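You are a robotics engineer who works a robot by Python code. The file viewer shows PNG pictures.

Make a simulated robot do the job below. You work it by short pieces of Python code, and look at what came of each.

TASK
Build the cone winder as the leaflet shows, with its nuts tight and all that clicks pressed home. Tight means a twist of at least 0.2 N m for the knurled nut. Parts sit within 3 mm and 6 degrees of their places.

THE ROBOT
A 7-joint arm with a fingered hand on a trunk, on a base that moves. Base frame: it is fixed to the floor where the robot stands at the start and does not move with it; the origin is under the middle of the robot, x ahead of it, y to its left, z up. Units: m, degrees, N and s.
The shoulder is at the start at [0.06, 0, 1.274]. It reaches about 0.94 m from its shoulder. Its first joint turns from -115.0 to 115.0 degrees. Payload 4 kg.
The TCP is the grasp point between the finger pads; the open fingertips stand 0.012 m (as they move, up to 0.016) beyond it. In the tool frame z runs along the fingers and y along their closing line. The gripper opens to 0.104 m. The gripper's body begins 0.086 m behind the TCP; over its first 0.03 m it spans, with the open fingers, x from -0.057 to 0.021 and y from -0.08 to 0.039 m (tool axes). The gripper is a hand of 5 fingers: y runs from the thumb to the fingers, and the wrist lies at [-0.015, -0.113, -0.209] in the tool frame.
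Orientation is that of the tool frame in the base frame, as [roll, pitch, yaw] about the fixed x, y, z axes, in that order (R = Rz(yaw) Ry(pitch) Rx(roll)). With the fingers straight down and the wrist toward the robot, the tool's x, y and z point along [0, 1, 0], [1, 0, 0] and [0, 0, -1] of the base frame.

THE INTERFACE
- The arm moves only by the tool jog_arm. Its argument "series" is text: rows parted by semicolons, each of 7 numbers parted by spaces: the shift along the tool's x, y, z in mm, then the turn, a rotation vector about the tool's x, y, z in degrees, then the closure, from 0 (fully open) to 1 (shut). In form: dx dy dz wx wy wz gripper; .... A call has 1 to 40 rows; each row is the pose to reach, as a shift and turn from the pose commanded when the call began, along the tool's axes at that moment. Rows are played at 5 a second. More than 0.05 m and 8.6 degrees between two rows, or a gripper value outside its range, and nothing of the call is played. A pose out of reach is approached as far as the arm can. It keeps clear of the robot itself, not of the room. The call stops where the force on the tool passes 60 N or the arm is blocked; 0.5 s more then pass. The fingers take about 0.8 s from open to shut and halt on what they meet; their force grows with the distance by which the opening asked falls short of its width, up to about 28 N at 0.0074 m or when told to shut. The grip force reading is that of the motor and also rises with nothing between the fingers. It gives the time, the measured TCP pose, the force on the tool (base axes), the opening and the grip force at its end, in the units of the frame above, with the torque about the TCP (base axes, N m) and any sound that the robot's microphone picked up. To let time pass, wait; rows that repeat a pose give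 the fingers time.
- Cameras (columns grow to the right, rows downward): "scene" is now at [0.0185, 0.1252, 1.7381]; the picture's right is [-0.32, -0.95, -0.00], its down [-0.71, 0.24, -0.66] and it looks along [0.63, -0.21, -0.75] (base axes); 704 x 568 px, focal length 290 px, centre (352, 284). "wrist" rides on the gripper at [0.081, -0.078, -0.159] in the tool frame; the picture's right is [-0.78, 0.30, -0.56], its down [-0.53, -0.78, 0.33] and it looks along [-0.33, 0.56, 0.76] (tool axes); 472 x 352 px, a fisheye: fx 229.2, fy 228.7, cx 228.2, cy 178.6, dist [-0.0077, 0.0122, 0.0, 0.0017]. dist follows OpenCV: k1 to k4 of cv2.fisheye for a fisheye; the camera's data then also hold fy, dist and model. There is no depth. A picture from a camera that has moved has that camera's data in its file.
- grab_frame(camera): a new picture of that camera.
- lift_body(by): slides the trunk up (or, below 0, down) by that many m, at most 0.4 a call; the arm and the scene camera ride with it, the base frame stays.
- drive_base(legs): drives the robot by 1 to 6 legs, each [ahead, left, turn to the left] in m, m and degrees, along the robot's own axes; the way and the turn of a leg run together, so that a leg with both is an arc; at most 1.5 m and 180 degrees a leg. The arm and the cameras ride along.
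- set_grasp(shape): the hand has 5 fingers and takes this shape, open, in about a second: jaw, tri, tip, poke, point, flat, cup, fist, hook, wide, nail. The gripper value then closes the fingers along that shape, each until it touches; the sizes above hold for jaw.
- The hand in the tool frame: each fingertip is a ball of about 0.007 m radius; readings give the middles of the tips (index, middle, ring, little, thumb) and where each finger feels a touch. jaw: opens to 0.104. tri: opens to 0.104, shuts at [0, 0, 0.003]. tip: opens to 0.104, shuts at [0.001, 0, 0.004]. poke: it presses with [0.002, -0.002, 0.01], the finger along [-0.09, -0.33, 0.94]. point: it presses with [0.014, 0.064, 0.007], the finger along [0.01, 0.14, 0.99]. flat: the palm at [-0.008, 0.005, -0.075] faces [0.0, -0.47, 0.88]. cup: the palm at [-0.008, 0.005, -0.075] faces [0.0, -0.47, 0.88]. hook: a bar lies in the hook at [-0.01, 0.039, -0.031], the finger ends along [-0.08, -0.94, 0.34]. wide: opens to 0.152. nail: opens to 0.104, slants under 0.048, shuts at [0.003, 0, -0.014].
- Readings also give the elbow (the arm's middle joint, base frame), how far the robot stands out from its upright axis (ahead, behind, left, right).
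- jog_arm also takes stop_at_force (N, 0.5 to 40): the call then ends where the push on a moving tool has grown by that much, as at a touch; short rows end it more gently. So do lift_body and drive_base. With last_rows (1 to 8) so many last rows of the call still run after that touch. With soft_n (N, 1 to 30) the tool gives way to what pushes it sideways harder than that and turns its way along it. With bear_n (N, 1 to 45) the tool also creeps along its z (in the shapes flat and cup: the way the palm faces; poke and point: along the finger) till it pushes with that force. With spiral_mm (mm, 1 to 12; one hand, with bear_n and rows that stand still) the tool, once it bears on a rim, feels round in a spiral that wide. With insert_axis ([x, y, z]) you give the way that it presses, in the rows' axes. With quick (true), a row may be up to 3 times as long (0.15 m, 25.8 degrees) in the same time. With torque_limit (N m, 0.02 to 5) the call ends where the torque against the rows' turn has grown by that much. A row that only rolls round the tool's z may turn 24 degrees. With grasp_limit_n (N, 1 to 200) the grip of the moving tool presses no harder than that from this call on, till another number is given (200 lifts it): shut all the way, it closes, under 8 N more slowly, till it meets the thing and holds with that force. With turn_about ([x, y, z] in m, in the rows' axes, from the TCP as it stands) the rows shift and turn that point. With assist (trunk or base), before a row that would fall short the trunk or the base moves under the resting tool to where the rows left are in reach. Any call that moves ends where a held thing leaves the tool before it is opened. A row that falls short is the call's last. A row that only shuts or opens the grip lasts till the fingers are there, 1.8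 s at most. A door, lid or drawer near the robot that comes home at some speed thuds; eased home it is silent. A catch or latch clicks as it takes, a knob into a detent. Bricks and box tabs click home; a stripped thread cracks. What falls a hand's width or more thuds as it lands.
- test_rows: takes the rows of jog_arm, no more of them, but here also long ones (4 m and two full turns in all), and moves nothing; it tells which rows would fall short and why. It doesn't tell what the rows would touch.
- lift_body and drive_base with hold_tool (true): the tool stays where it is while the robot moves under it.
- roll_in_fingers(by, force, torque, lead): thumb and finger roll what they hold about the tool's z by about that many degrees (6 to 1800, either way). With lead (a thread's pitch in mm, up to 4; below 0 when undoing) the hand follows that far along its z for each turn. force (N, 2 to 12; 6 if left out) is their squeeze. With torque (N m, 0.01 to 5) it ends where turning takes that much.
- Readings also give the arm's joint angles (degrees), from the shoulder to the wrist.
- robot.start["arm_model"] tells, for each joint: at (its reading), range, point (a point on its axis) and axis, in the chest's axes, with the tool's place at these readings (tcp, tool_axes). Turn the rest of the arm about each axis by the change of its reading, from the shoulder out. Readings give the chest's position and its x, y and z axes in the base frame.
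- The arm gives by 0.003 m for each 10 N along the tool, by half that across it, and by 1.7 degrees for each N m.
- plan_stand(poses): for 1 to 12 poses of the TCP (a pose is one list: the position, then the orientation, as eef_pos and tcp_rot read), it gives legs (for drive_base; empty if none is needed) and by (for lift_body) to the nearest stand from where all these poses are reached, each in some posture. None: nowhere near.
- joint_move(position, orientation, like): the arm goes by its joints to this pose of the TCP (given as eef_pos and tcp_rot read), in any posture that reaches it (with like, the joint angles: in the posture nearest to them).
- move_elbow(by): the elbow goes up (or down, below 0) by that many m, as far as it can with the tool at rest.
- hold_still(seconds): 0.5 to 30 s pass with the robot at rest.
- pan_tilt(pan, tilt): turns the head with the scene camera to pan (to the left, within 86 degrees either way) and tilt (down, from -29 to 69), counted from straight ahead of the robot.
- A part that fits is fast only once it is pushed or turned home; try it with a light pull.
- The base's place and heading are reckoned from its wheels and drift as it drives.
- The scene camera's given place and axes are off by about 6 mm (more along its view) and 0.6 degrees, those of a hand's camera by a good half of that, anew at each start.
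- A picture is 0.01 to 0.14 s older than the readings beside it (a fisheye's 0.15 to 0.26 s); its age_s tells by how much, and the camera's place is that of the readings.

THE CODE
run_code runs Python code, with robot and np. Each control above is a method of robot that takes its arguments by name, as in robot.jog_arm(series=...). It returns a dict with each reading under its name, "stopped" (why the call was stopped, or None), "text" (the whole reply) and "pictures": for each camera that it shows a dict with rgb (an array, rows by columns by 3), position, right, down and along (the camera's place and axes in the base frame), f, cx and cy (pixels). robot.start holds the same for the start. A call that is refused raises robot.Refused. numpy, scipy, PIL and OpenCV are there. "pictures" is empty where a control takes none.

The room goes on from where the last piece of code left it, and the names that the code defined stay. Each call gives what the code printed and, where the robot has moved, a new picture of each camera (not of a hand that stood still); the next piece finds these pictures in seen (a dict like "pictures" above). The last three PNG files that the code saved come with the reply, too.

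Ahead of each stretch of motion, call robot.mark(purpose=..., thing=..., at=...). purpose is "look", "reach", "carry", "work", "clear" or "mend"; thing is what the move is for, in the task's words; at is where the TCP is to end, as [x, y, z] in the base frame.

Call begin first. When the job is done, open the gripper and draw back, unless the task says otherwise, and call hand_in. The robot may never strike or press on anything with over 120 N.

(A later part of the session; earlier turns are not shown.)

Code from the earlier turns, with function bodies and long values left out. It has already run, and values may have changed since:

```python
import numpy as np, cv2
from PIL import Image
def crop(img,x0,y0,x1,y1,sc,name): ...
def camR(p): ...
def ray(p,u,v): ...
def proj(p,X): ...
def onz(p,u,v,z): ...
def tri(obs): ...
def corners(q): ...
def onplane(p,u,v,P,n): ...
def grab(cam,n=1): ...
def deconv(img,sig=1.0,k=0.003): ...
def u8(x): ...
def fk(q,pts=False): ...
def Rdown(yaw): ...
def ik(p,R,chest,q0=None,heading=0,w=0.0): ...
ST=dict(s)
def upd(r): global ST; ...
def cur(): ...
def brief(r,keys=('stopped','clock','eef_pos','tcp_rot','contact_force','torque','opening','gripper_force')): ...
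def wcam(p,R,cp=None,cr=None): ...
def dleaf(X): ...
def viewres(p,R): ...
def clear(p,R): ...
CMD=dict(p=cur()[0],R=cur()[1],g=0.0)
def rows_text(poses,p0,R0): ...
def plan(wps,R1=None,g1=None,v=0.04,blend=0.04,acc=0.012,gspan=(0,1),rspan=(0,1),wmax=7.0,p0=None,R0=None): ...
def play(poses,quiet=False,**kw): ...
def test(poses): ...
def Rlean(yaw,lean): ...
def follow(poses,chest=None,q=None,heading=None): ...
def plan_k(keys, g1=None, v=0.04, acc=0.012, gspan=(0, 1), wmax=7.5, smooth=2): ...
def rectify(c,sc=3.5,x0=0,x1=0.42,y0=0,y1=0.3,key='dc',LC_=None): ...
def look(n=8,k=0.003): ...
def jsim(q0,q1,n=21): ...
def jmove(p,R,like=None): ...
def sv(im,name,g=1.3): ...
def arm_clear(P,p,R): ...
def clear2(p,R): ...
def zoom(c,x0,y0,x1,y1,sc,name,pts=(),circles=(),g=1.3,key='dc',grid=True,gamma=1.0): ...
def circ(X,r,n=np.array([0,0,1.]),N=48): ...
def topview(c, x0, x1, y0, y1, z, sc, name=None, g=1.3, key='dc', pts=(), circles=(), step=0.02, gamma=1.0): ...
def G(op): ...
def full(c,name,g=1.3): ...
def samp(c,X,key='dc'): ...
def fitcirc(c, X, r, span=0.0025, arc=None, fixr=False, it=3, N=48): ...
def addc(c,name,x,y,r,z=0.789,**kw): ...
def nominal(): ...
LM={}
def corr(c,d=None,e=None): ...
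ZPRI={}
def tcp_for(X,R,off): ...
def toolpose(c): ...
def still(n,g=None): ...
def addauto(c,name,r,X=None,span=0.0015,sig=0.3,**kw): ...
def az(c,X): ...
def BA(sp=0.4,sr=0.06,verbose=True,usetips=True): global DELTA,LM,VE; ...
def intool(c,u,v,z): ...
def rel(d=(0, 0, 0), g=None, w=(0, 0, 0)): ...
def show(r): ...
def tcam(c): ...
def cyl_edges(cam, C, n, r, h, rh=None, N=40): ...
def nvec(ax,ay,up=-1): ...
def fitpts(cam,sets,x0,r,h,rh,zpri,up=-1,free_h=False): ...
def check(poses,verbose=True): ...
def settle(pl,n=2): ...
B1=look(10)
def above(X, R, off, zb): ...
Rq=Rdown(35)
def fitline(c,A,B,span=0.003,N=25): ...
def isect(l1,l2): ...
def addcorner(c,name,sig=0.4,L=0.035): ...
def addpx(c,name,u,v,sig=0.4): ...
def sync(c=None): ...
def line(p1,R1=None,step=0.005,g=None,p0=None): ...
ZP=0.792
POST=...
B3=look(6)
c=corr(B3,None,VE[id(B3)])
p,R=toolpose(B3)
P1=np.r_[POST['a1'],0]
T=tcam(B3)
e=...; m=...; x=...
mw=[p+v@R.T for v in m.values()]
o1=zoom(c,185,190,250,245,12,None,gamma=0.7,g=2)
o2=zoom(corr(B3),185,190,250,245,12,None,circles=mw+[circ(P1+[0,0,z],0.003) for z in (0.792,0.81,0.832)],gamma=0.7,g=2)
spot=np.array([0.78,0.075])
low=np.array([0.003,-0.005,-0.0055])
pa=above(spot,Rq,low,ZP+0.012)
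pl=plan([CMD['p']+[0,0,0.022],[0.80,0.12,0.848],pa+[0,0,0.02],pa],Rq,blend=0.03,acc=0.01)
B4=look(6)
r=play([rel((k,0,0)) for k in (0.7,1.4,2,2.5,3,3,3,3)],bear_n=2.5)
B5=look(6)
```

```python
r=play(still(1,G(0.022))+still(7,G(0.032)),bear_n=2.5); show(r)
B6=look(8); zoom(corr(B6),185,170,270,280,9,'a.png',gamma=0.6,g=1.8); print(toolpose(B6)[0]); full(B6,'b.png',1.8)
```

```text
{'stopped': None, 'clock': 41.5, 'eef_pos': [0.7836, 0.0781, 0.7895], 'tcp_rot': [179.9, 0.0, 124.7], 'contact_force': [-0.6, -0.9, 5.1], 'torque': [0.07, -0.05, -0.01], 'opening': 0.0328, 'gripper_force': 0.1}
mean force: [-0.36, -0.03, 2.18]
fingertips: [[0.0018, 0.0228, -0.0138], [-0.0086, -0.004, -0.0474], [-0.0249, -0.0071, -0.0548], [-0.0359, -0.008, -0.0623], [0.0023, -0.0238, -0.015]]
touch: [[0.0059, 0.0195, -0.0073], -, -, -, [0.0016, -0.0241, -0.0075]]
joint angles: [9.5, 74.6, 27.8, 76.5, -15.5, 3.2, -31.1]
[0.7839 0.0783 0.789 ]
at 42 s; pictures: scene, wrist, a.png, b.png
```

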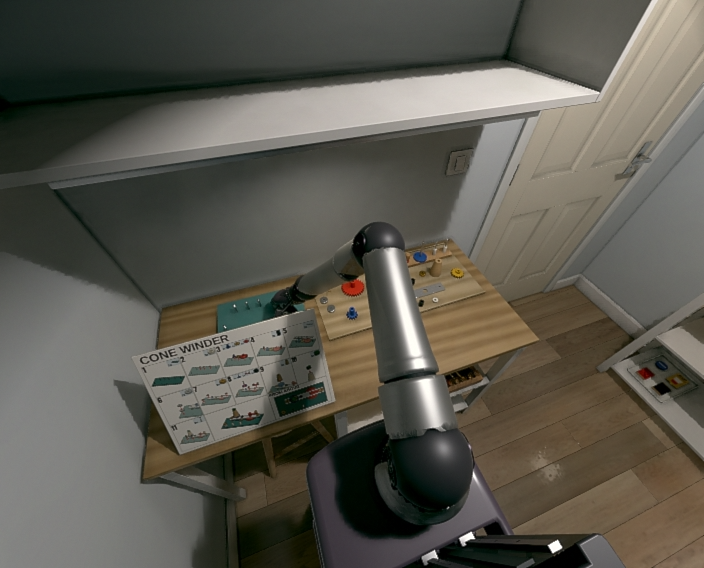

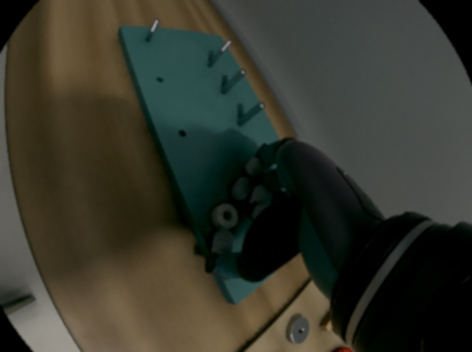

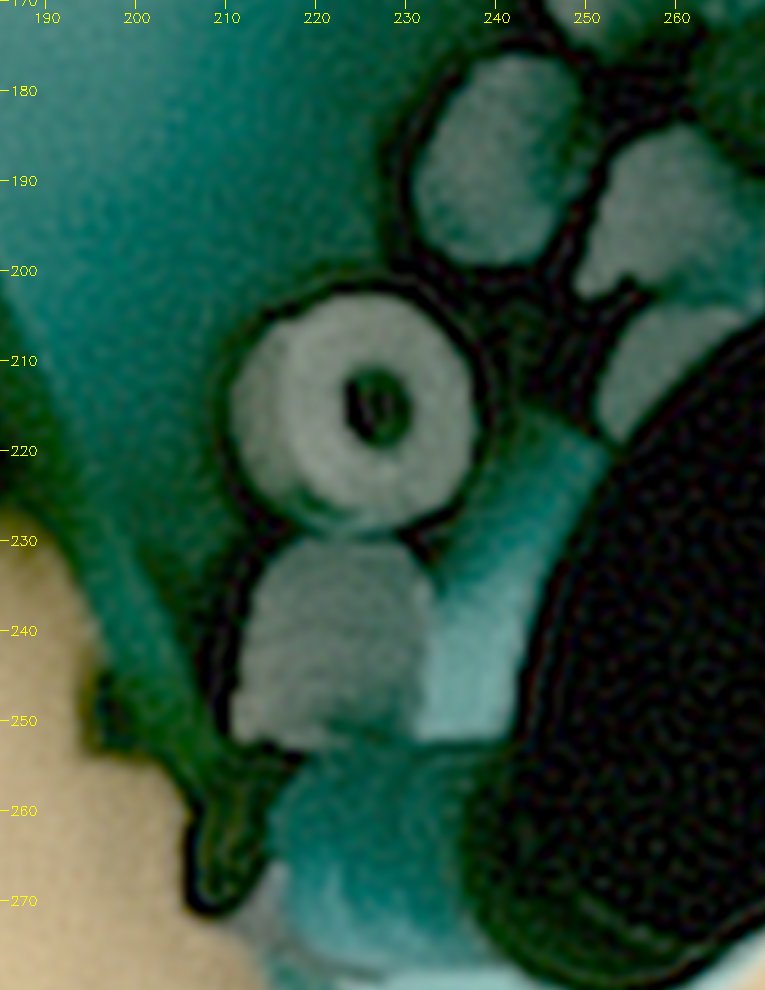

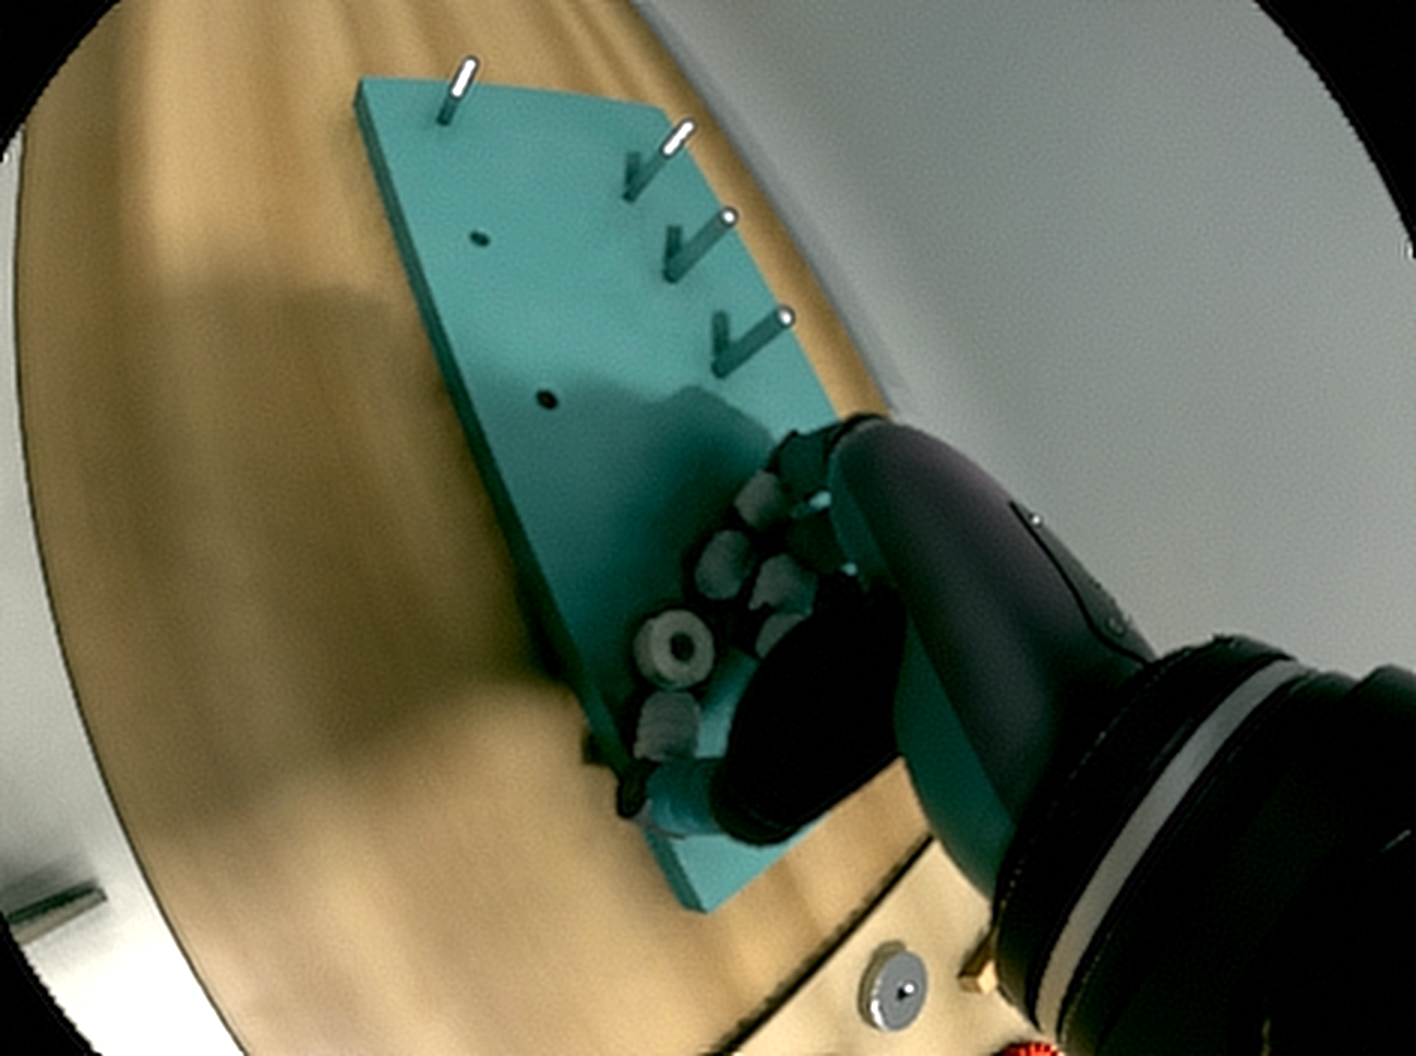

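```python
zoom(corr(B6),110,10,280,145,9,'a.png',gamma=0.8,g=1.5)
for n in ('h1','h2'):
    X=onz(corr(B6),*{'h1':(159.7,79.5),'h2':(182,133)}[n],0.792); addauto(B6,n,3,X=X)
addpx(B6,'a1top',242.6,71.9); addpx(B6,'a2top',261.3,105.3); addpx(B6,'s1top',229,41.8); addpx(B6,'s3top',156.5,21.2)
addpx(B3,'a3top',269.4,324.5)
BA(verbose=['h1','h2','a3top','a2top','a1top','s1top','s3top','ww2','sp1foot'])
ZPRI['h1']=(0.7965,0.0007);ZPRI['h2']=(0.7965,0.0007)
BA(verbose=['h1','h2','a3top','a2top','a1top','s1top','s3top','ww2','sp1foot','cBL','cBR','cFL','bh3'])
```

```text
h1 [-0.2  0.4] 3.14 0.11 | h2 [-0.2  0.2] 3.03 0.1 | delta [ 2.75  2.15 -2.84  0.04 -0.37 -0.03] +- [0.62 0.64 1.32 0.16 0.17 0.1 ] rms 0.18 tips [ 0.08 -0.04]
view err [[-0.41  0.4   0.18  0.09  0.03  0.01]
 [ 0.4  -0.02  0.38 -0.   -0.04  0.  ]
 [ 0.07 -0.24 -0.42 -0.03  0.   -0.01]
 [-0.13 -0.08 -0.2  -0.02  0.02  0.02]]
a1top [857.3 196.4 830.6] [1.5 0.9 1.7] 0.06 2
a2top [855.5 155.2 829.7] [1.4 0.7 1.7] 0.2 2
a3top [849.4  88.6 830.8] [1.1 0.6 1.5] 0.32 3
h1 [786.7 221.9 794.1] [1.  0.5 1.4] 0.14 4
h2 [782.  159.9 794.3] [0.9 0.4 1.4] 0.2 4
s1top [860.6 236.9 835.4] [1.2 0.6 1.5] 0.24 4
s3top [795.6 282.7 820.6] [1.1 0.8 1.6] 0.4 3
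sp1foot [ 741.6 -413.5  787.4] [0.7 1.  0.6] 0.78 4
ww2 [ 636.4 -449.2  793.8] [0.5 0.8 1.4] 0.33 4
delta [ 2.84  1.89 -4.45  0.05 -0.39 -0.06] +- [0.62 0.62 0.85 0.15 0.17 0.09] rms 0.18 tips [ 0.05 -0.02]
view err [[-0.42  0.4   0.17  0.09  0.04  0.01]
 [ 0.34 -0.09  0.38 -0.01 -0.03 -0.  ]
 [-0.   -0.31 -0.4  -0.03  0.01 -0.01]
 [ 0.    0.03 -0.03 -0.01  0.    0.02]]
a1top [856.  196.5 832.5] [1.2 0.9 1.2] 0.05 2
a2top [854.3 155.4 831.5] [1.2 0.7 1.2] 0.21 2
a3top [848.2  89.  832.6] [0.8 0.6 1. ] 0.31 3
bh3 [ 691.9 -371.   792.4] [0.5 0.8 1.2] 0.04 2
cBL [918.4 300.6 795. ] [1.7 1.2 2. ] 0.24 3
cBR [897.3   1.2 795.4] [1.3 1.  1.8] 0.34 2
cFL [768.2 309.5 797.9] [0.8 1.4 2.1] 0.82 3
h1 [785.5 221.9 796.2] [0.6 0.5 0.6] 0.17 4
h2 [780.9 160.  796.3] [0.6 0.4 0.5] 0.2 4
s1top [859.2 236.9 837.2] [0.8 0.6 0.9] 0.24 4
s3top [794.4 282.5 822.5] [0.8 0.8 1. ] 0.38 3
sp1foot [ 742.1 -412.4  787.6] [0.6 0.7 0.6] 0.71 4
ww2 [ 636.3 -448.4  794.4] [0.5 0.7 1.3] 0.32 4
at 42 s; pictures: a.png
```

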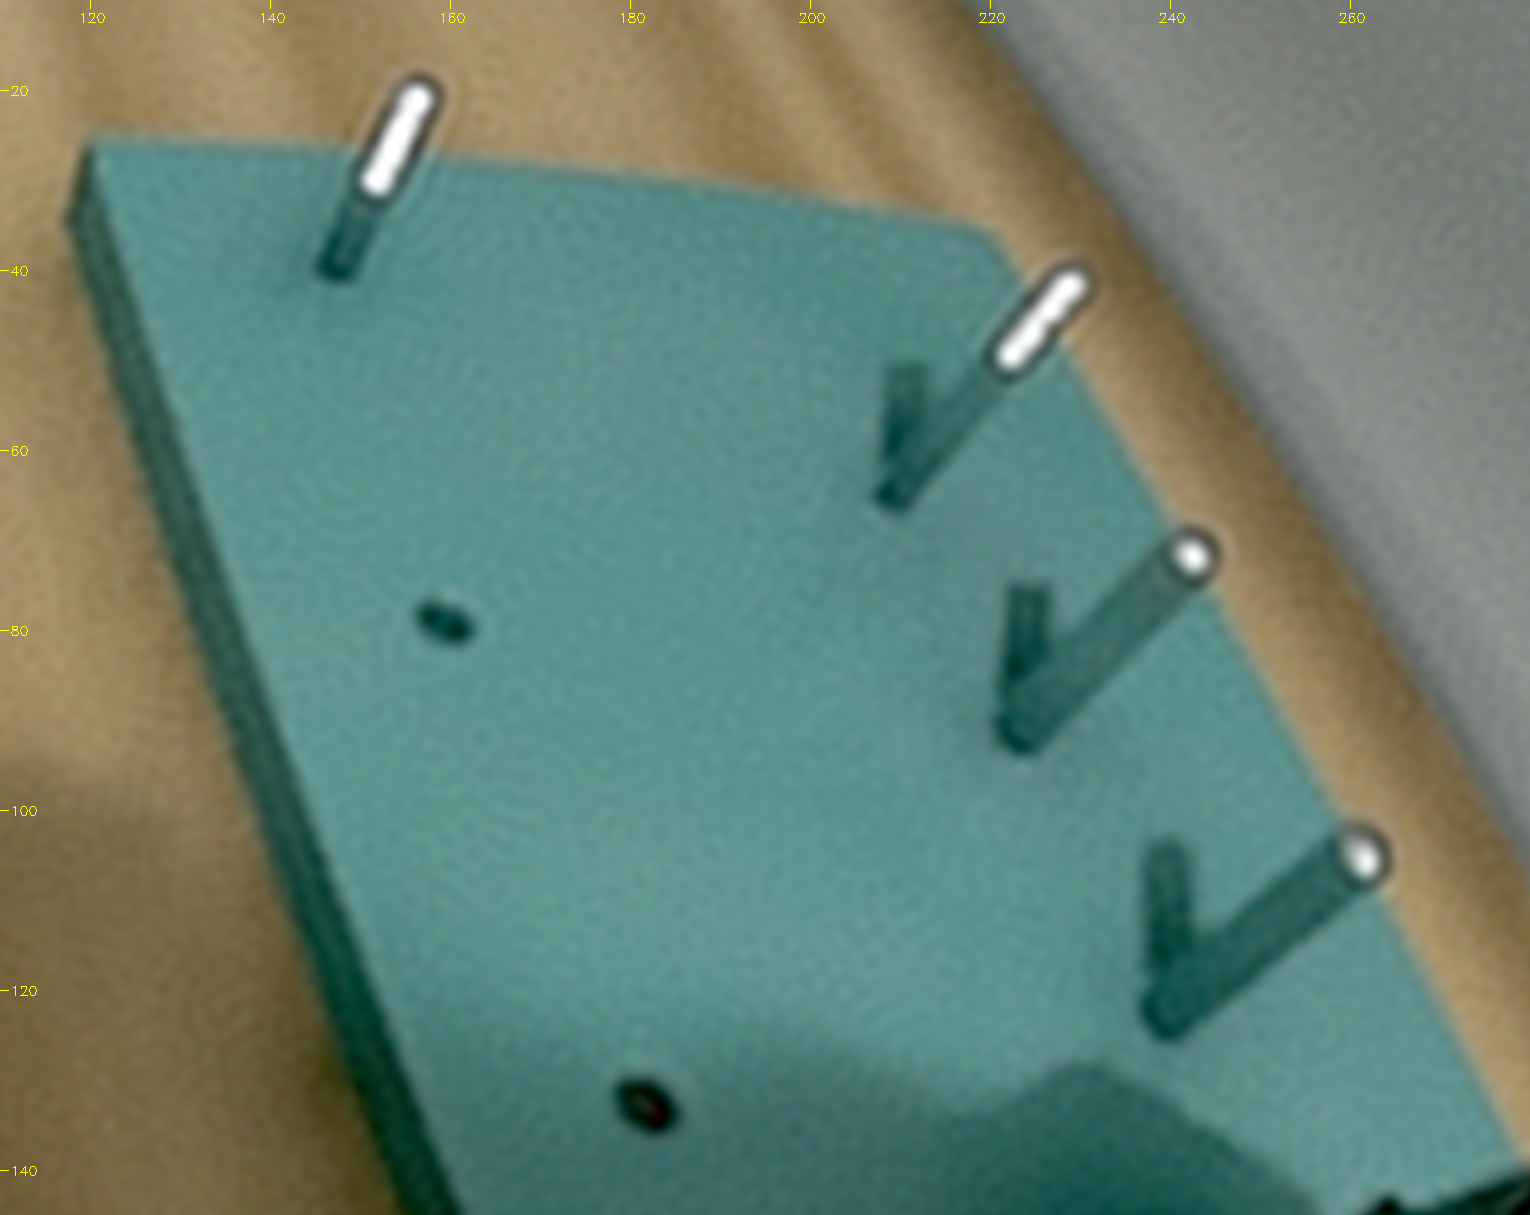

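```python
for c,d in ((B6,dict(a1foot=(223.8,90.5),a2foot=(240,122.3),s1foot=(209.3,65),s3foot=(147.6,39.6),cFL=(120.3,25.4),cBL=(220,35.4))),(B1,dict(a2foot=(112.3,129),s1foot=(80.6,86),s3foot=(25.3,87.5),s2foot=(177.3,208.3))),(B3,dict(a3foot=(245,318.5)))):
    for n,(u,v) in d.items(): addpx(c,n,u,v,0.5)
for n in ('a1foot','a2foot','a3foot','s1foot','s2foot','s3foot','cFL','cBL','cBR'): ZPRI[n]=(0.7965,0.0007)
ZP=0.7965
BA(verbose=[n for n in LM if n[-3:] in('top','oot') and n[:2] in POST]+['a2foot','s1foot','s2foot','s3foot','h1','h2'])
cc=corr(B6); Xw=onz(cc,226.8,215.2,0.8045); Xw,rr,e=fitcirc(cc,Xw,0.0098,arc=(-140,110),span=0.0015); print(Xw,rr,e); p,R=toolpose(B6); print(R.T@(Xw-p))
sync(B6)
r=play(plan([CMD['p']+[0,0,0.06]],Rq,acc=0.012),quiet=True)
upd(robot.set_grasp(shape='tri')); CMD['g']=0; print(ST['fingertips'])
r=play([rel((0,0,3),G(0.06)),rel((0,0,8),G(0.03))]+[rel((0,0,14),G(0.03))]*3,grasp_limit_n=8); show(r)
B7=look(8); zoom(corr(B7),150,130,310,310,6,'a.png',gamma=0.6,g=1.8);
```

```text
delta [ 2.67  1.94 -4.47  0.07 -0.34 -0.05] +- [0.56 0.55 0.76 0.13 0.16 0.08] rms 0.2 tips [ 0.07 -0.02]
view err [[-0.41  0.48  0.12  0.09  0.03  0.03]
 [ 0.36 -0.08  0.46 -0.02 -0.04 -0.  ]
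 [ 0.05 -0.32 -0.44 -0.03  0.   -0.02]
 [-0.08 -0.01 -0.04 -0.    0.01  0.02]]
a1foot [856.2 197.3 796.8] [0.8 0.7 0.6] 0.7 3
a1top [856.2 196.6 832.4] [1.2 0.9 1.1] 0.03 2
a2foot [853.8 155.8 796.7] [0.9 0.7 0.7] 0.21 2
a2top [854.4 155.5 831.4] [1.1 0.7 1.1] 0.26 2
a3foot [848.4  89.4 796.3] [0.6 0.6 0.6] 0.42 3
a3top [848.1  89.  832.8] [0.7 0.6 0.8] 0.25 3
h1 [785.6 221.9 796.1] [0.6 0.5 0.5] 0.27 4
h2 [781.  160.1 796.2] [0.6 0.4 0.5] 0.23 4
s1foot [858.7 237.5 796.6] [1.  1.  0.7] 0.14 2
s1top [859.2 236.9 837.3] [0.8 0.6 0.8] 0.19 4
s2foot [844.8  27.8 796.5] [0.9 0.8 0.7] 0.0 1
s3foot [794.2 282.3 796.5] [0.8 1.1 0.7] 0.15 2
s3top [794.5 282.6 822.4] [0.7 0.8 0.9] 0.37 3
[0.7772 0.0804 0.8045] 0.010464274756253082 0.12001694481438158
[ 0.0056 -0.0043 -0.0155]
[[0.0084, 0.0555, 0.0044], [-0.0091, 0.0559, 0.0043], [-0.0249, -0.0071, -0.0548], [-0.0359, -0.008, -0.0623], [0.0017, -0.0585, 0.0024]]
{'stopped': None, 'clock': 45.4, 'eef_pos': [0.7849, 0.0773, 0.8331], 'tcp_rot': [-179.9, 0.0, 125.2], 'contact_force': [0.9, 0.2, -0.7], 'torque': [-0.02, -0.01, 0.01], 'opening': 0.028, 'gripper_force': 0.0}
mean force: [-0.09, -0.39, 0.09]
fingertips: [[0.0092, 0.02, 0.0039], [-0.0082, 0.0206, 0.0042], [-0.0253, -0.0067, -0.056], [-0.0359, -0.008, -0.0623], [0.0005, -0.0211, 0.0021]]
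joint angles: [10.2, 68.7, 28.6, 79.3, -14.8, 6.3, -30.2]
at 45 s; pictures: scene, wrist, a.png
```

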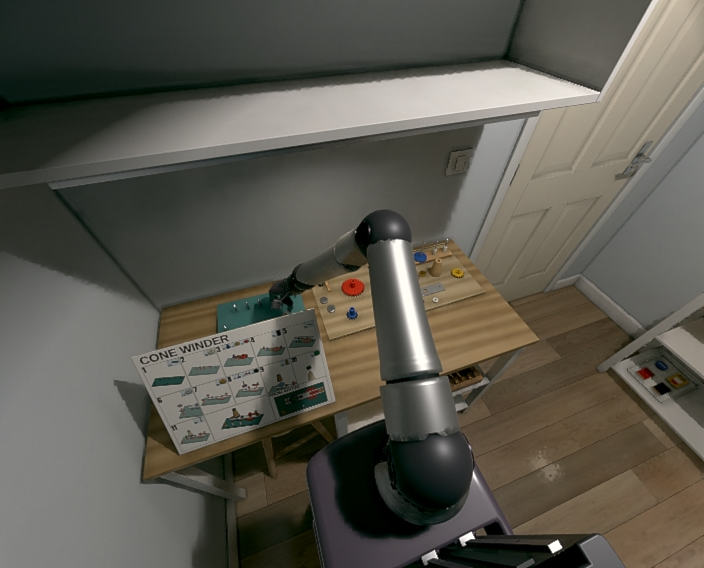

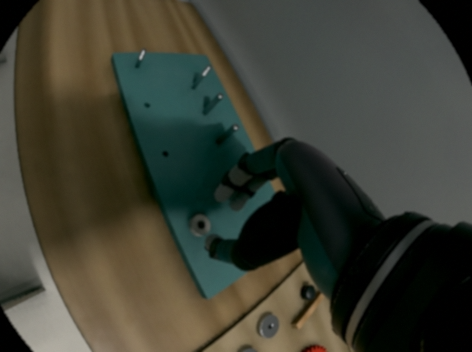

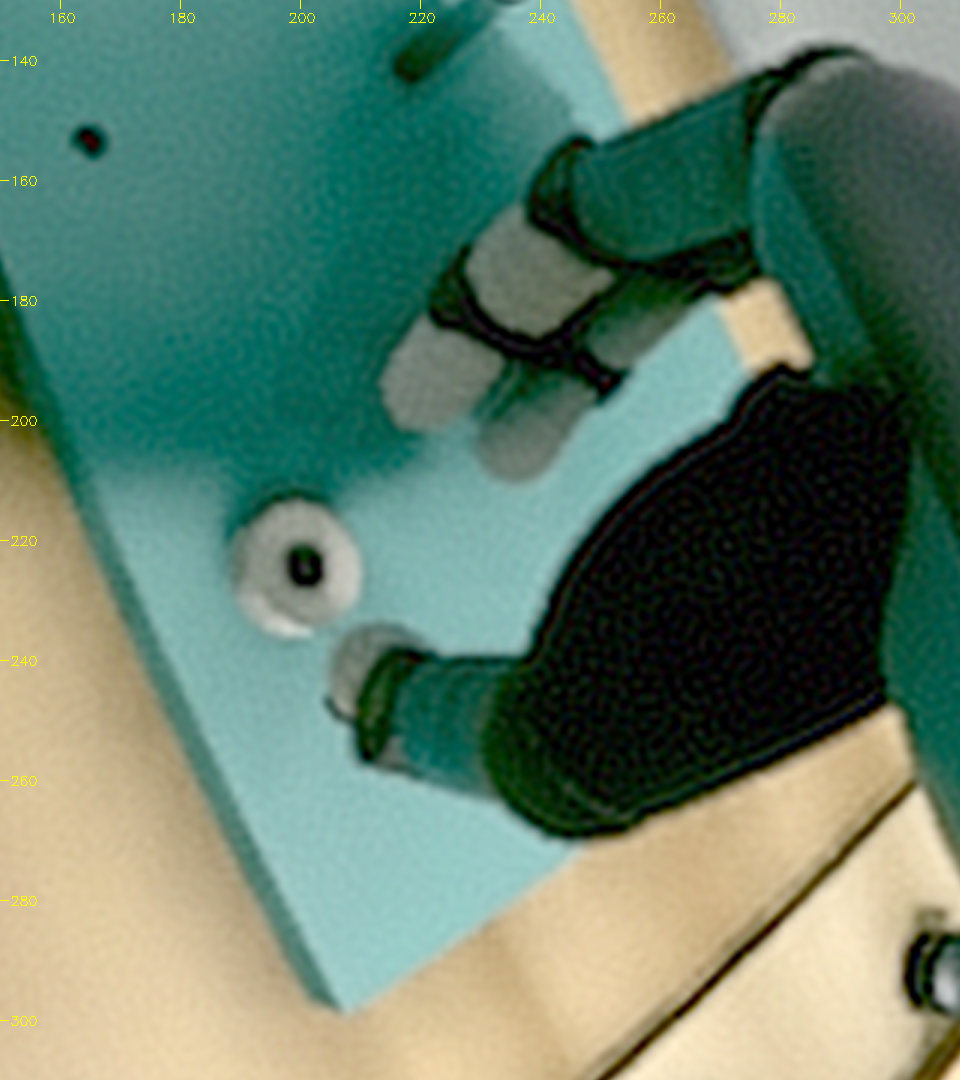

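```python
cc=corr(B7); X2,rr,e=fitcirc(cc,Xw,0.0035,span=0.0015); print(X2,rr,e); X3,rr,e=fitcirc(cc,Xw,0.010,arc=(-140,90),span=0.0015); print(X3,rr,e)
sync(B7); Xg=(Xw+X3)/2
tgt=above(Xg,Rq,[0.0005,0.001,0.0105],ZP+0.0008)
r=play(settle(plan([tgt+[0,0,0.012],tgt],Rq,acc=0.007,blend=0.01),1)); show(r)
r=play(still(4,1.0),grasp_limit_n=8); show(r)
B8=look(6); zoom(corr(B8),185,170,270,280,9,'a.png',gamma=0.6,g=1.8); print(toolpose(B8)[0])
```

```text
[0.776  0.08   0.8045] 0.0035461675446933467 0.1708744981739796
[0.776  0.0803 0.8045] 0.01013121149178137 0.24279910149878023
{'stopped': None, 'clock': 46.6, 'eef_pos': [0.7776, 0.0795, 0.8081], 'tcp_rot': [-179.9, 0.0, 125.2], 'contact_force': [0.1, 0.1, 0.5], 'torque': [0.0, 0.01, -0.01], 'opening': 0.0303, 'gripper_force': 0.1}
fingertips: [[0.0092, 0.0222, 0.0038], [-0.0091, 0.0228, 0.0036], [-0.0246, -0.0064, -0.055], [-0.037, -0.0078, -0.0614], [0.0003, -0.023, 0.0043]]
joint angles: [9.6, 71.3, 27.8, 79.5, -15.2, 3.5, -30.4]
{'stopped': None, 'clock': 48.7, 'eef_pos': [0.7775, 0.0796, 0.8084], 'tcp_rot': [-179.9, 0.0, 125.2], 'contact_force': [0.0, 0.1, 0.6], 'torque': [0.0, 0.0, -0.02], 'opening': 0.0121, 'gripper_force': 7.8}
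mean force: [0.04, -0.25, 0.89]
fingertips: [[0.0097, 0.013, 0.0037], [-0.0088, 0.013, 0.004], [-0.0247, -0.0072, -0.0617], [-0.0353, -0.006, -0.068], [0.0002, -0.0129, 0.0036]]
touch: [[0.0051, 0.0095, 0.004], [-0.0053, 0.0102, 0.0045], -, -, [-0.0005, -0.0072, 0.0049]]
joint angles: [9.6, 71.2, 27.8, 79.5, -15.2, 3.5, -30.4]
[0.7774 0.0806 0.8076]
at 49 s; pictures: scene, wrist, a.png
```

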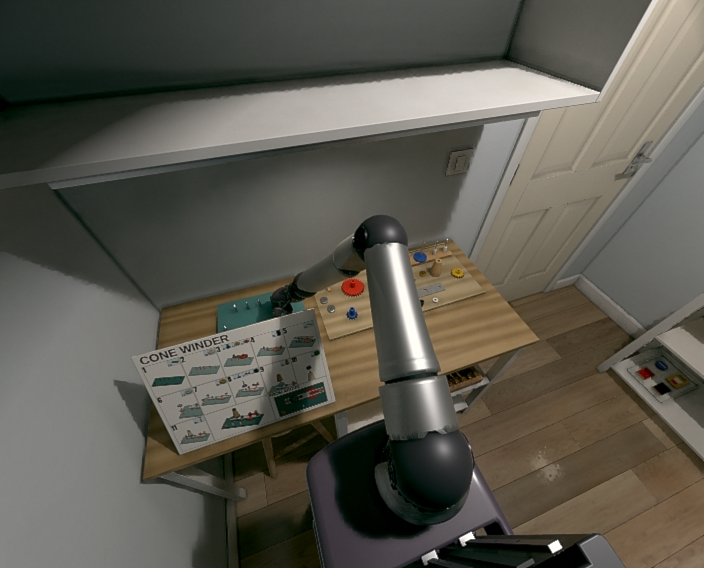

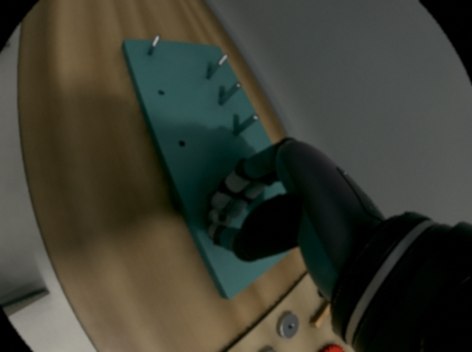

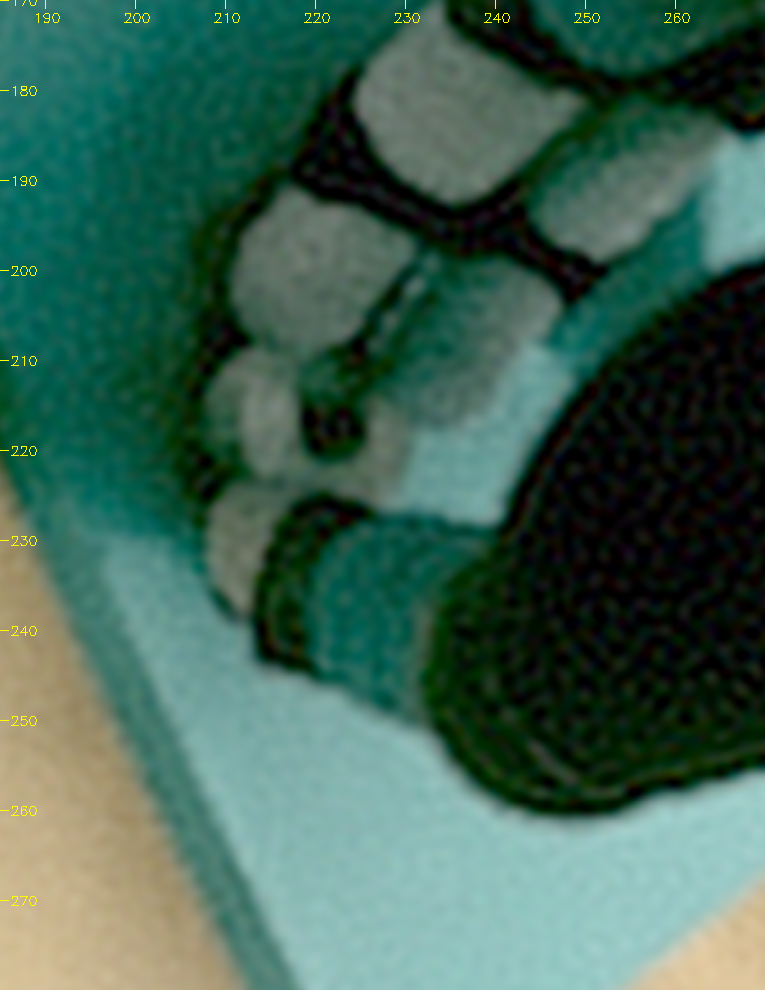

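```python
def touches():
    t=ST.get('touch'); return t
print(ST.get('touch'))
def circ3(P):
    P=np.array(P)[:,:2]; A=2*(P[1:]-P[0]); b=(P[1:]**2).sum(1)-(P[0]**2).sum(); c=np.linalg.solve(A,b); return c,np.linalg.norm(P[0]-c)
def onzt(c,u,v,zt): return onz(tcam(c),u,v,zt)
print(onzt(B8,221.8,217,0.0033))
POST=dict(a1=np.array([0.8562,0.1969]),a2=np.array([0.8535,0.1553]),a3=np.array([0.8483,0.0892]),s1=np.array([0.8590,0.2371]),s2=np.array([0.8445,0.0275]),s3=np.array([0.7944,0.2825]))
sync(B8); OFF=np.array([0.0002,0.002,0.0113])
tgt=above(POST['a1'],Rq,OFF,0.8435)
robot.mark(purpose='carry',thing='white washer',at=above(POST['a1'],Rq,OFF,ZP).tolist())
pl=plan([CMD['p']+[0,0,0.055],tgt+[0,0,0.012],tgt],Rq,blend=0.03,acc=0.008); check(pl)
r=play(settle(pl)); show(r)
B9=look(8); zoom(corr(B9),170,170,270,280,9,'a.png',gamma=0.6,g=1.8,circles=[circ(np.r_[POST['a1'],z],0.003) for z in(ZP,0.8325)]); print(toolpose(B9)[0],tgt)
```

```text
[[0.0051, 0.0095, 0.004], [-0.0053, 0.0102, 0.0045], None, None, [-0.0005, -0.0072, 0.0049]]
[0.0004 0.0013 0.0033]
rows 9 leaflet clear 0.028 ik err 0.0001 q [ -9.  75.  22.  55. -11.  19. -21.]
{'stopped': None, 'clock': 51.0, 'eef_pos': [0.8547, 0.1955, 0.8554], 'tcp_rot': [-179.8, 0.0, 125.2], 'contact_force': [-0.4, 0.6, 0.0], 'torque': [-0.02, 0.02, 0.02], 'opening': 0.0098, 'gripper_force': 8.3}
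mean force: [-0.42, 0.09, -0.48]
fingertips: [[0.0079, 0.0115, 0.0022], [-0.0094, 0.0104, 0.0029], [-0.0244, -0.0052, -0.0666], [-0.0371, -0.0053, -0.0712], [0.0003, -0.0083, 0.0026]]
touch: [[0.0039, 0.0068, 0.0054], [-0.0053, 0.0085, 0.0083], -, -, [-0.003, -0.0092, 0.0098]]
joint angles: [-8.6, 74.4, 22.0, 54.9, -11.1, 18.8, -20.8]
[0.8545 0.1957 0.8559] [0.8547 0.1956 0.8548]
at 51 s; pictures: scene, wrist, a.png
```

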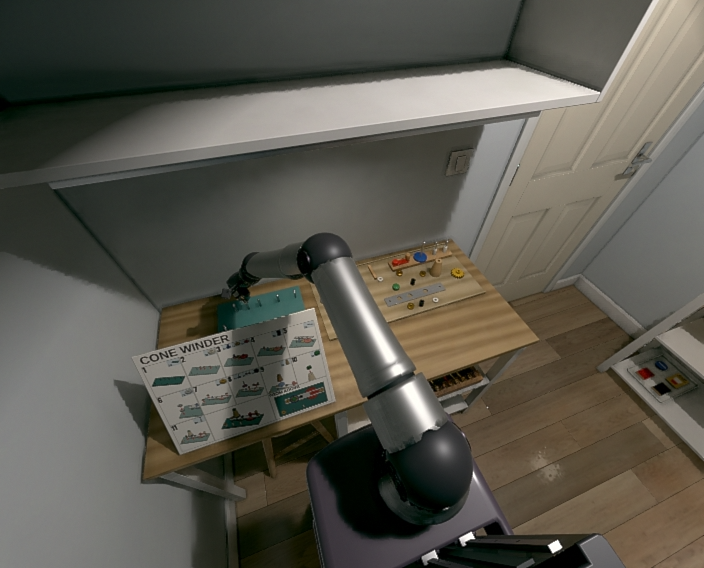

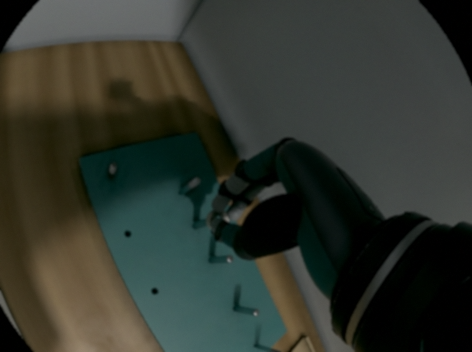

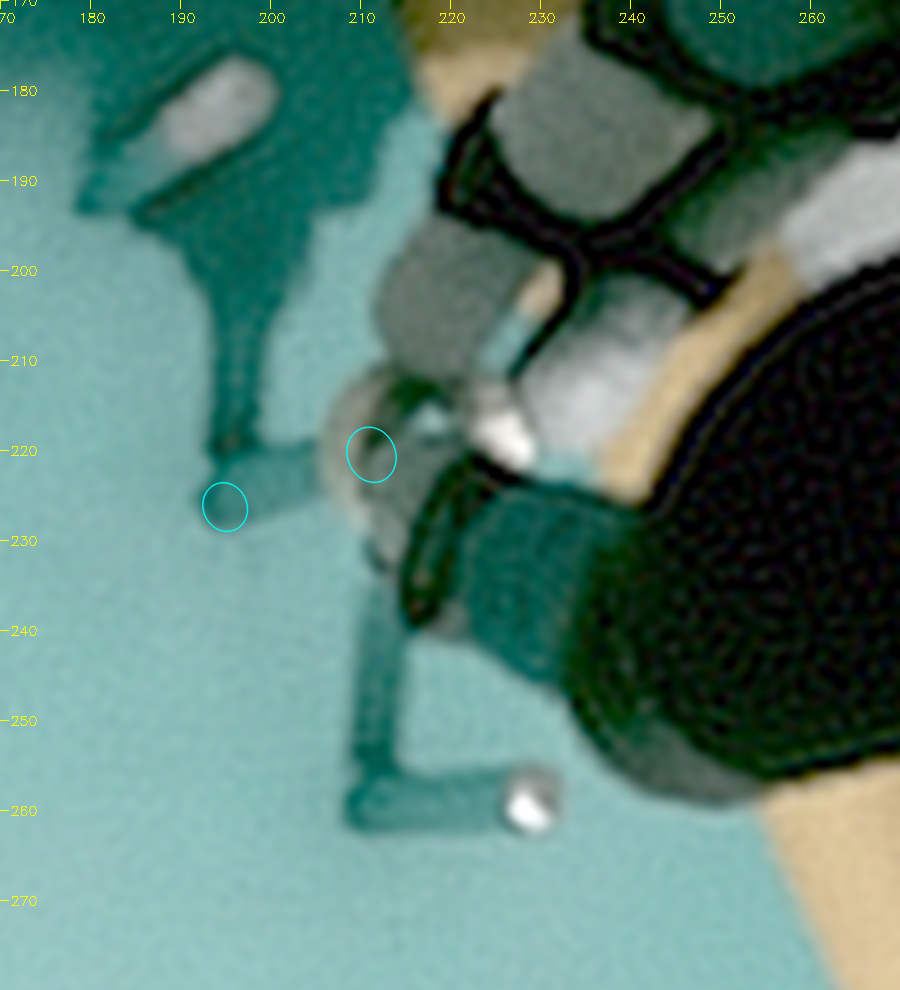

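```python
B9b=look(24,0.001); T=tcam(B9b)
tp=np.array(ST['fingertips'])[[0,1,4]]; tc=np.array([t for t in ST['touch'] if t])
def cylc(C,ax,ay,r=0.0098,h=0.008,rh=0.0035):
    n=nvec(ax,ay); C=np.array(C)*1e-3; return [circ(C,r,n),circ(C-n*h,r,n),circ(C,rh,n),circ(C-n*h,rh,n)]
o1=zoom(T,198,195,242,245,15,None,gamma=0.7,g=2.0)
o2=zoom(T,198,195,242,245,15,None,gamma=0.7,g=2.0,pts=tc,circles=[circ(t,0.0065,t-T['position']) for t in tp])
Image.fromarray(np.hstack([o1,o2])).save('a.png')
os_=[]
for C,ax,ay in (([0.5,-0.5,6.5],10,-15),([0.5,-0.5,7],20,-25),([1,0,6],20,-10)):
    os_.append(zoom(T,198,195,242,245,11,None,gamma=0.7,g=2.0,circles=cylc(C,ax,ay)))
Image.fromarray(np.hstack(os_)).save('b.png')
```

```text
at 51 s; pictures: a.png, b.png
```

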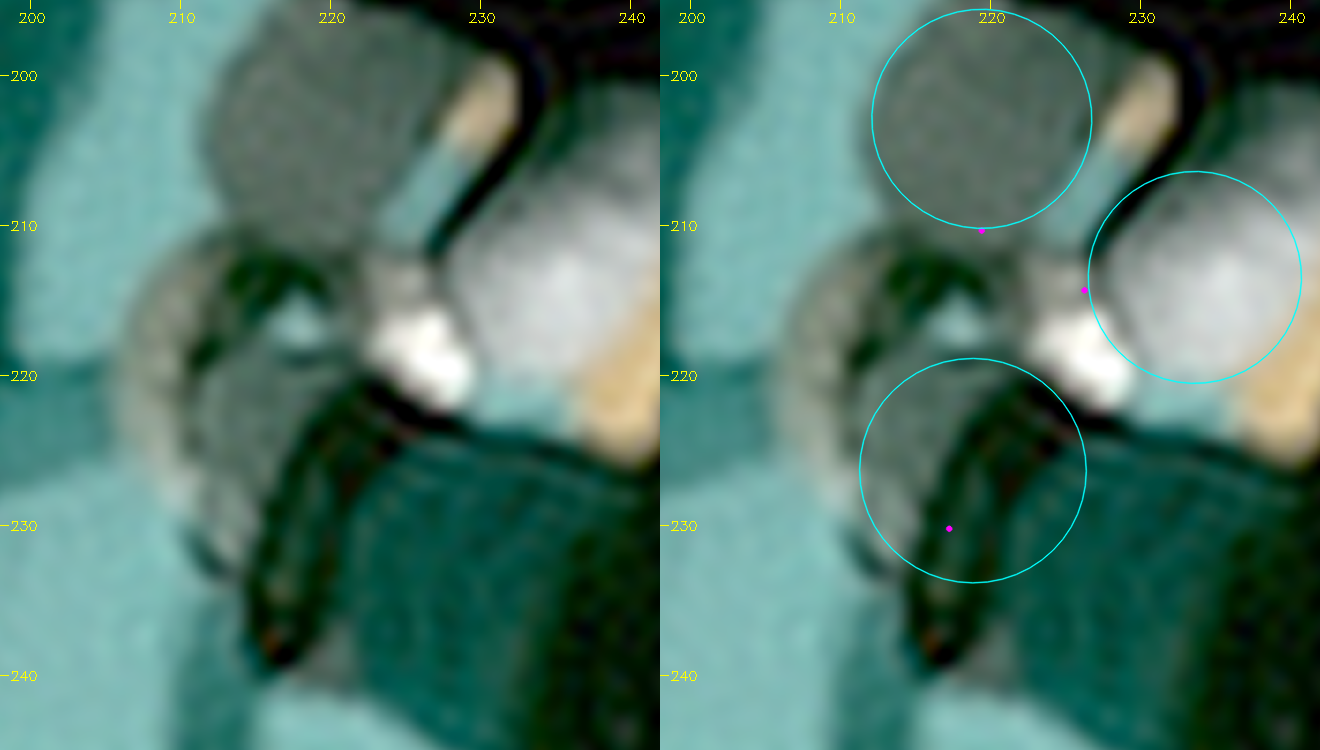

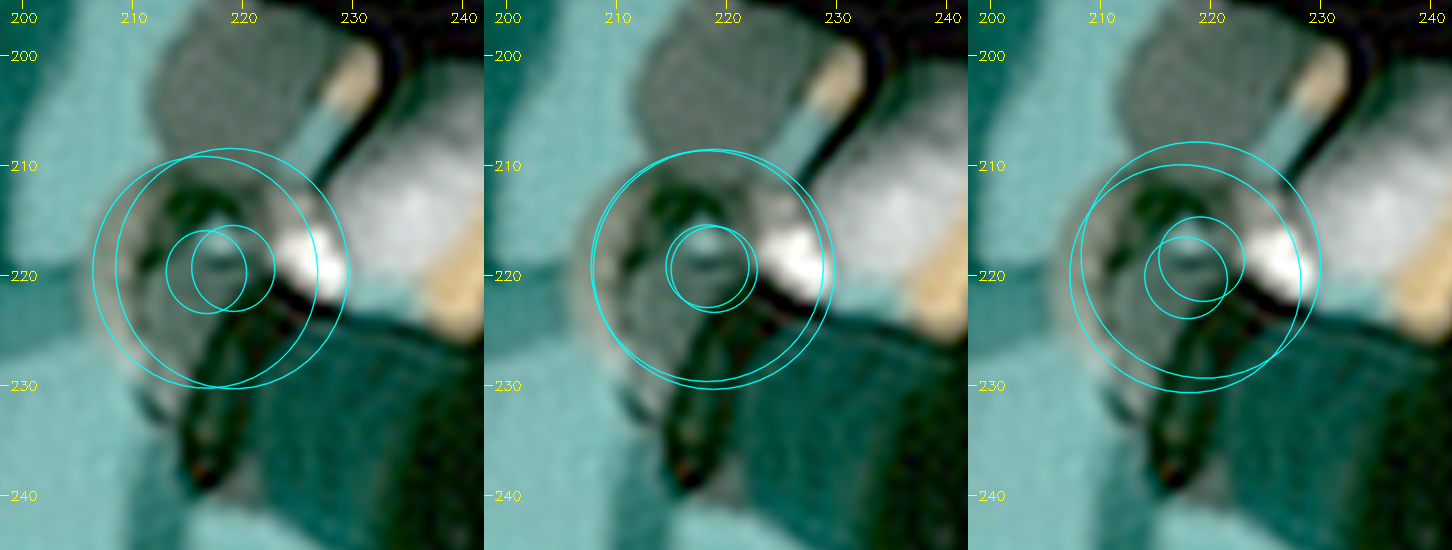

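```python
sync(B9); OFF=np.array([-0.0004,0.0008,0.0155])
p1=above(POST['a1'],Rq,OFF,0.839); p2=above(POST['a1'],Rq,OFF,0.8275)
r=play([(p1,Rq,1.0)]+line(p2,Rq,0.002,p0=p1)+[(p2,Rq,1.0)],stop_at_force=2.5); show(r)
B10=look(8); zoom(corr(B10),180,180,260,270,10,'a.png',gamma=0.7,g=2,circles=[circ(np.r_[POST['a1'],z],0.003) for z in(ZP,0.8325)]); print(toolpose(B10)[0],p2)
```

```text
{'stopped': "stopped in row 8: the force on the tool changed by as much as was asked; the commanded pose now lies on the row's line, as far along as the tool got", 'clock': 53.3, 'eef_pos': [0.8553, 0.195, 0.8444], 'tcp_rot': [180.0, -0.1, 124.7], 'contact_force': [0.4, 0.3, 0.8], 'torque': [0.0, -0.02, 0.03], 'opening': 0.0098, 'gripper_force': 8.4}
fingertips: [[0.0079, 0.0115, 0.0022], [-0.0094, 0.0104, 0.0029], [-0.0244, -0.0052, -0.0666], [-0.0371, -0.0053, -0.0712], [0.0003, -0.0083, 0.0026]]
touch: [[0.004, 0.0071, 0.0047], [-0.0048, 0.0078, 0.0088], -, -, [-0.0032, -0.0086, 0.0096]]
joint angles: [-8.8, 76.0, 22.0, 53.9, -11.0, 17.9, -20.9]
stopped in row 8: the force on the tool changed by as much as was asked; the commanded pose now lies on the row's line, as far along as the tool got
[0.8554 0.1964 0.8438] [0.8553 0.1968 0.843 ]
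at 53 s; pictures: scene, wrist, a.png
```

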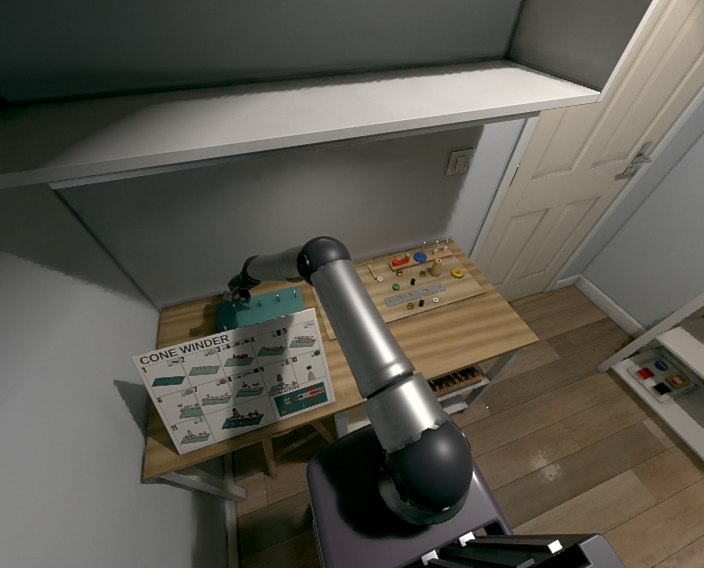

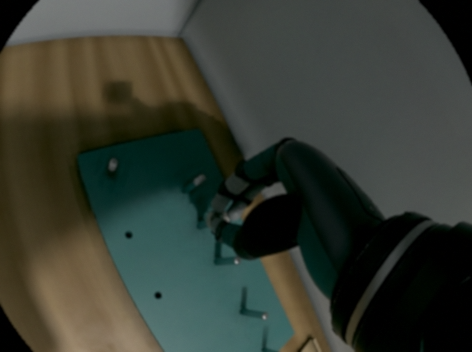

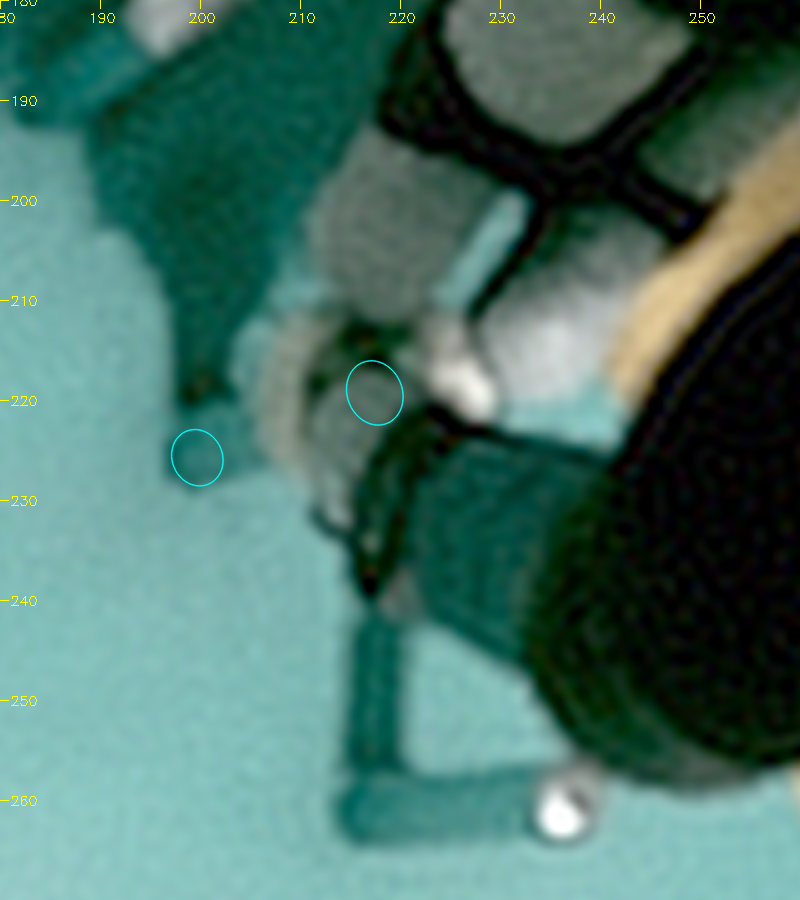

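```python
robot.mark(purpose='clear',thing='white washer',at=(CMD['p']+[0,0,0.03]).tolist())
r=play(still(1,G(0.022))+still(1,G(0.03))+[rel((0,0,-z),G(0.03)) for z in (6,16,26,26,26)]); show(r)
B11=look(8); zoom(corr(B11),140,150,290,330,6,'a.png',gamma=0.7,g=2,circles=[circ(np.r_[POST['a1'],z],rr) for z,rr in((ZP+0.008,0.01),(0.8325,0.003))]);
```

```text
{'stopped': None, 'clock': 55.7, 'eef_pos': [0.8561, 0.1943, 0.8703], 'tcp_rot': [180.0, -0.1, 124.7], 'contact_force': [0.4, -0.4, 0.6], 'torque': [-0.01, 0.07, -0.02], 'opening': 0.0303, 'gripper_force': 0.0}
mean force: [-0.35, -0.23, 0.22]
fingertips: [[0.0087, 0.0217, 0.0037], [-0.0091, 0.0214, 0.0041], [-0.0252, -0.0068, -0.0559], [-0.0367, -0.0077, -0.062], [-0.0003, -0.0232, 0.0031]]
joint angles: [-8.4, 72.8, 22.0, 55.6, -10.8, 19.4, -20.4]
at 56 s; pictures: scene, wrist, a.png
```

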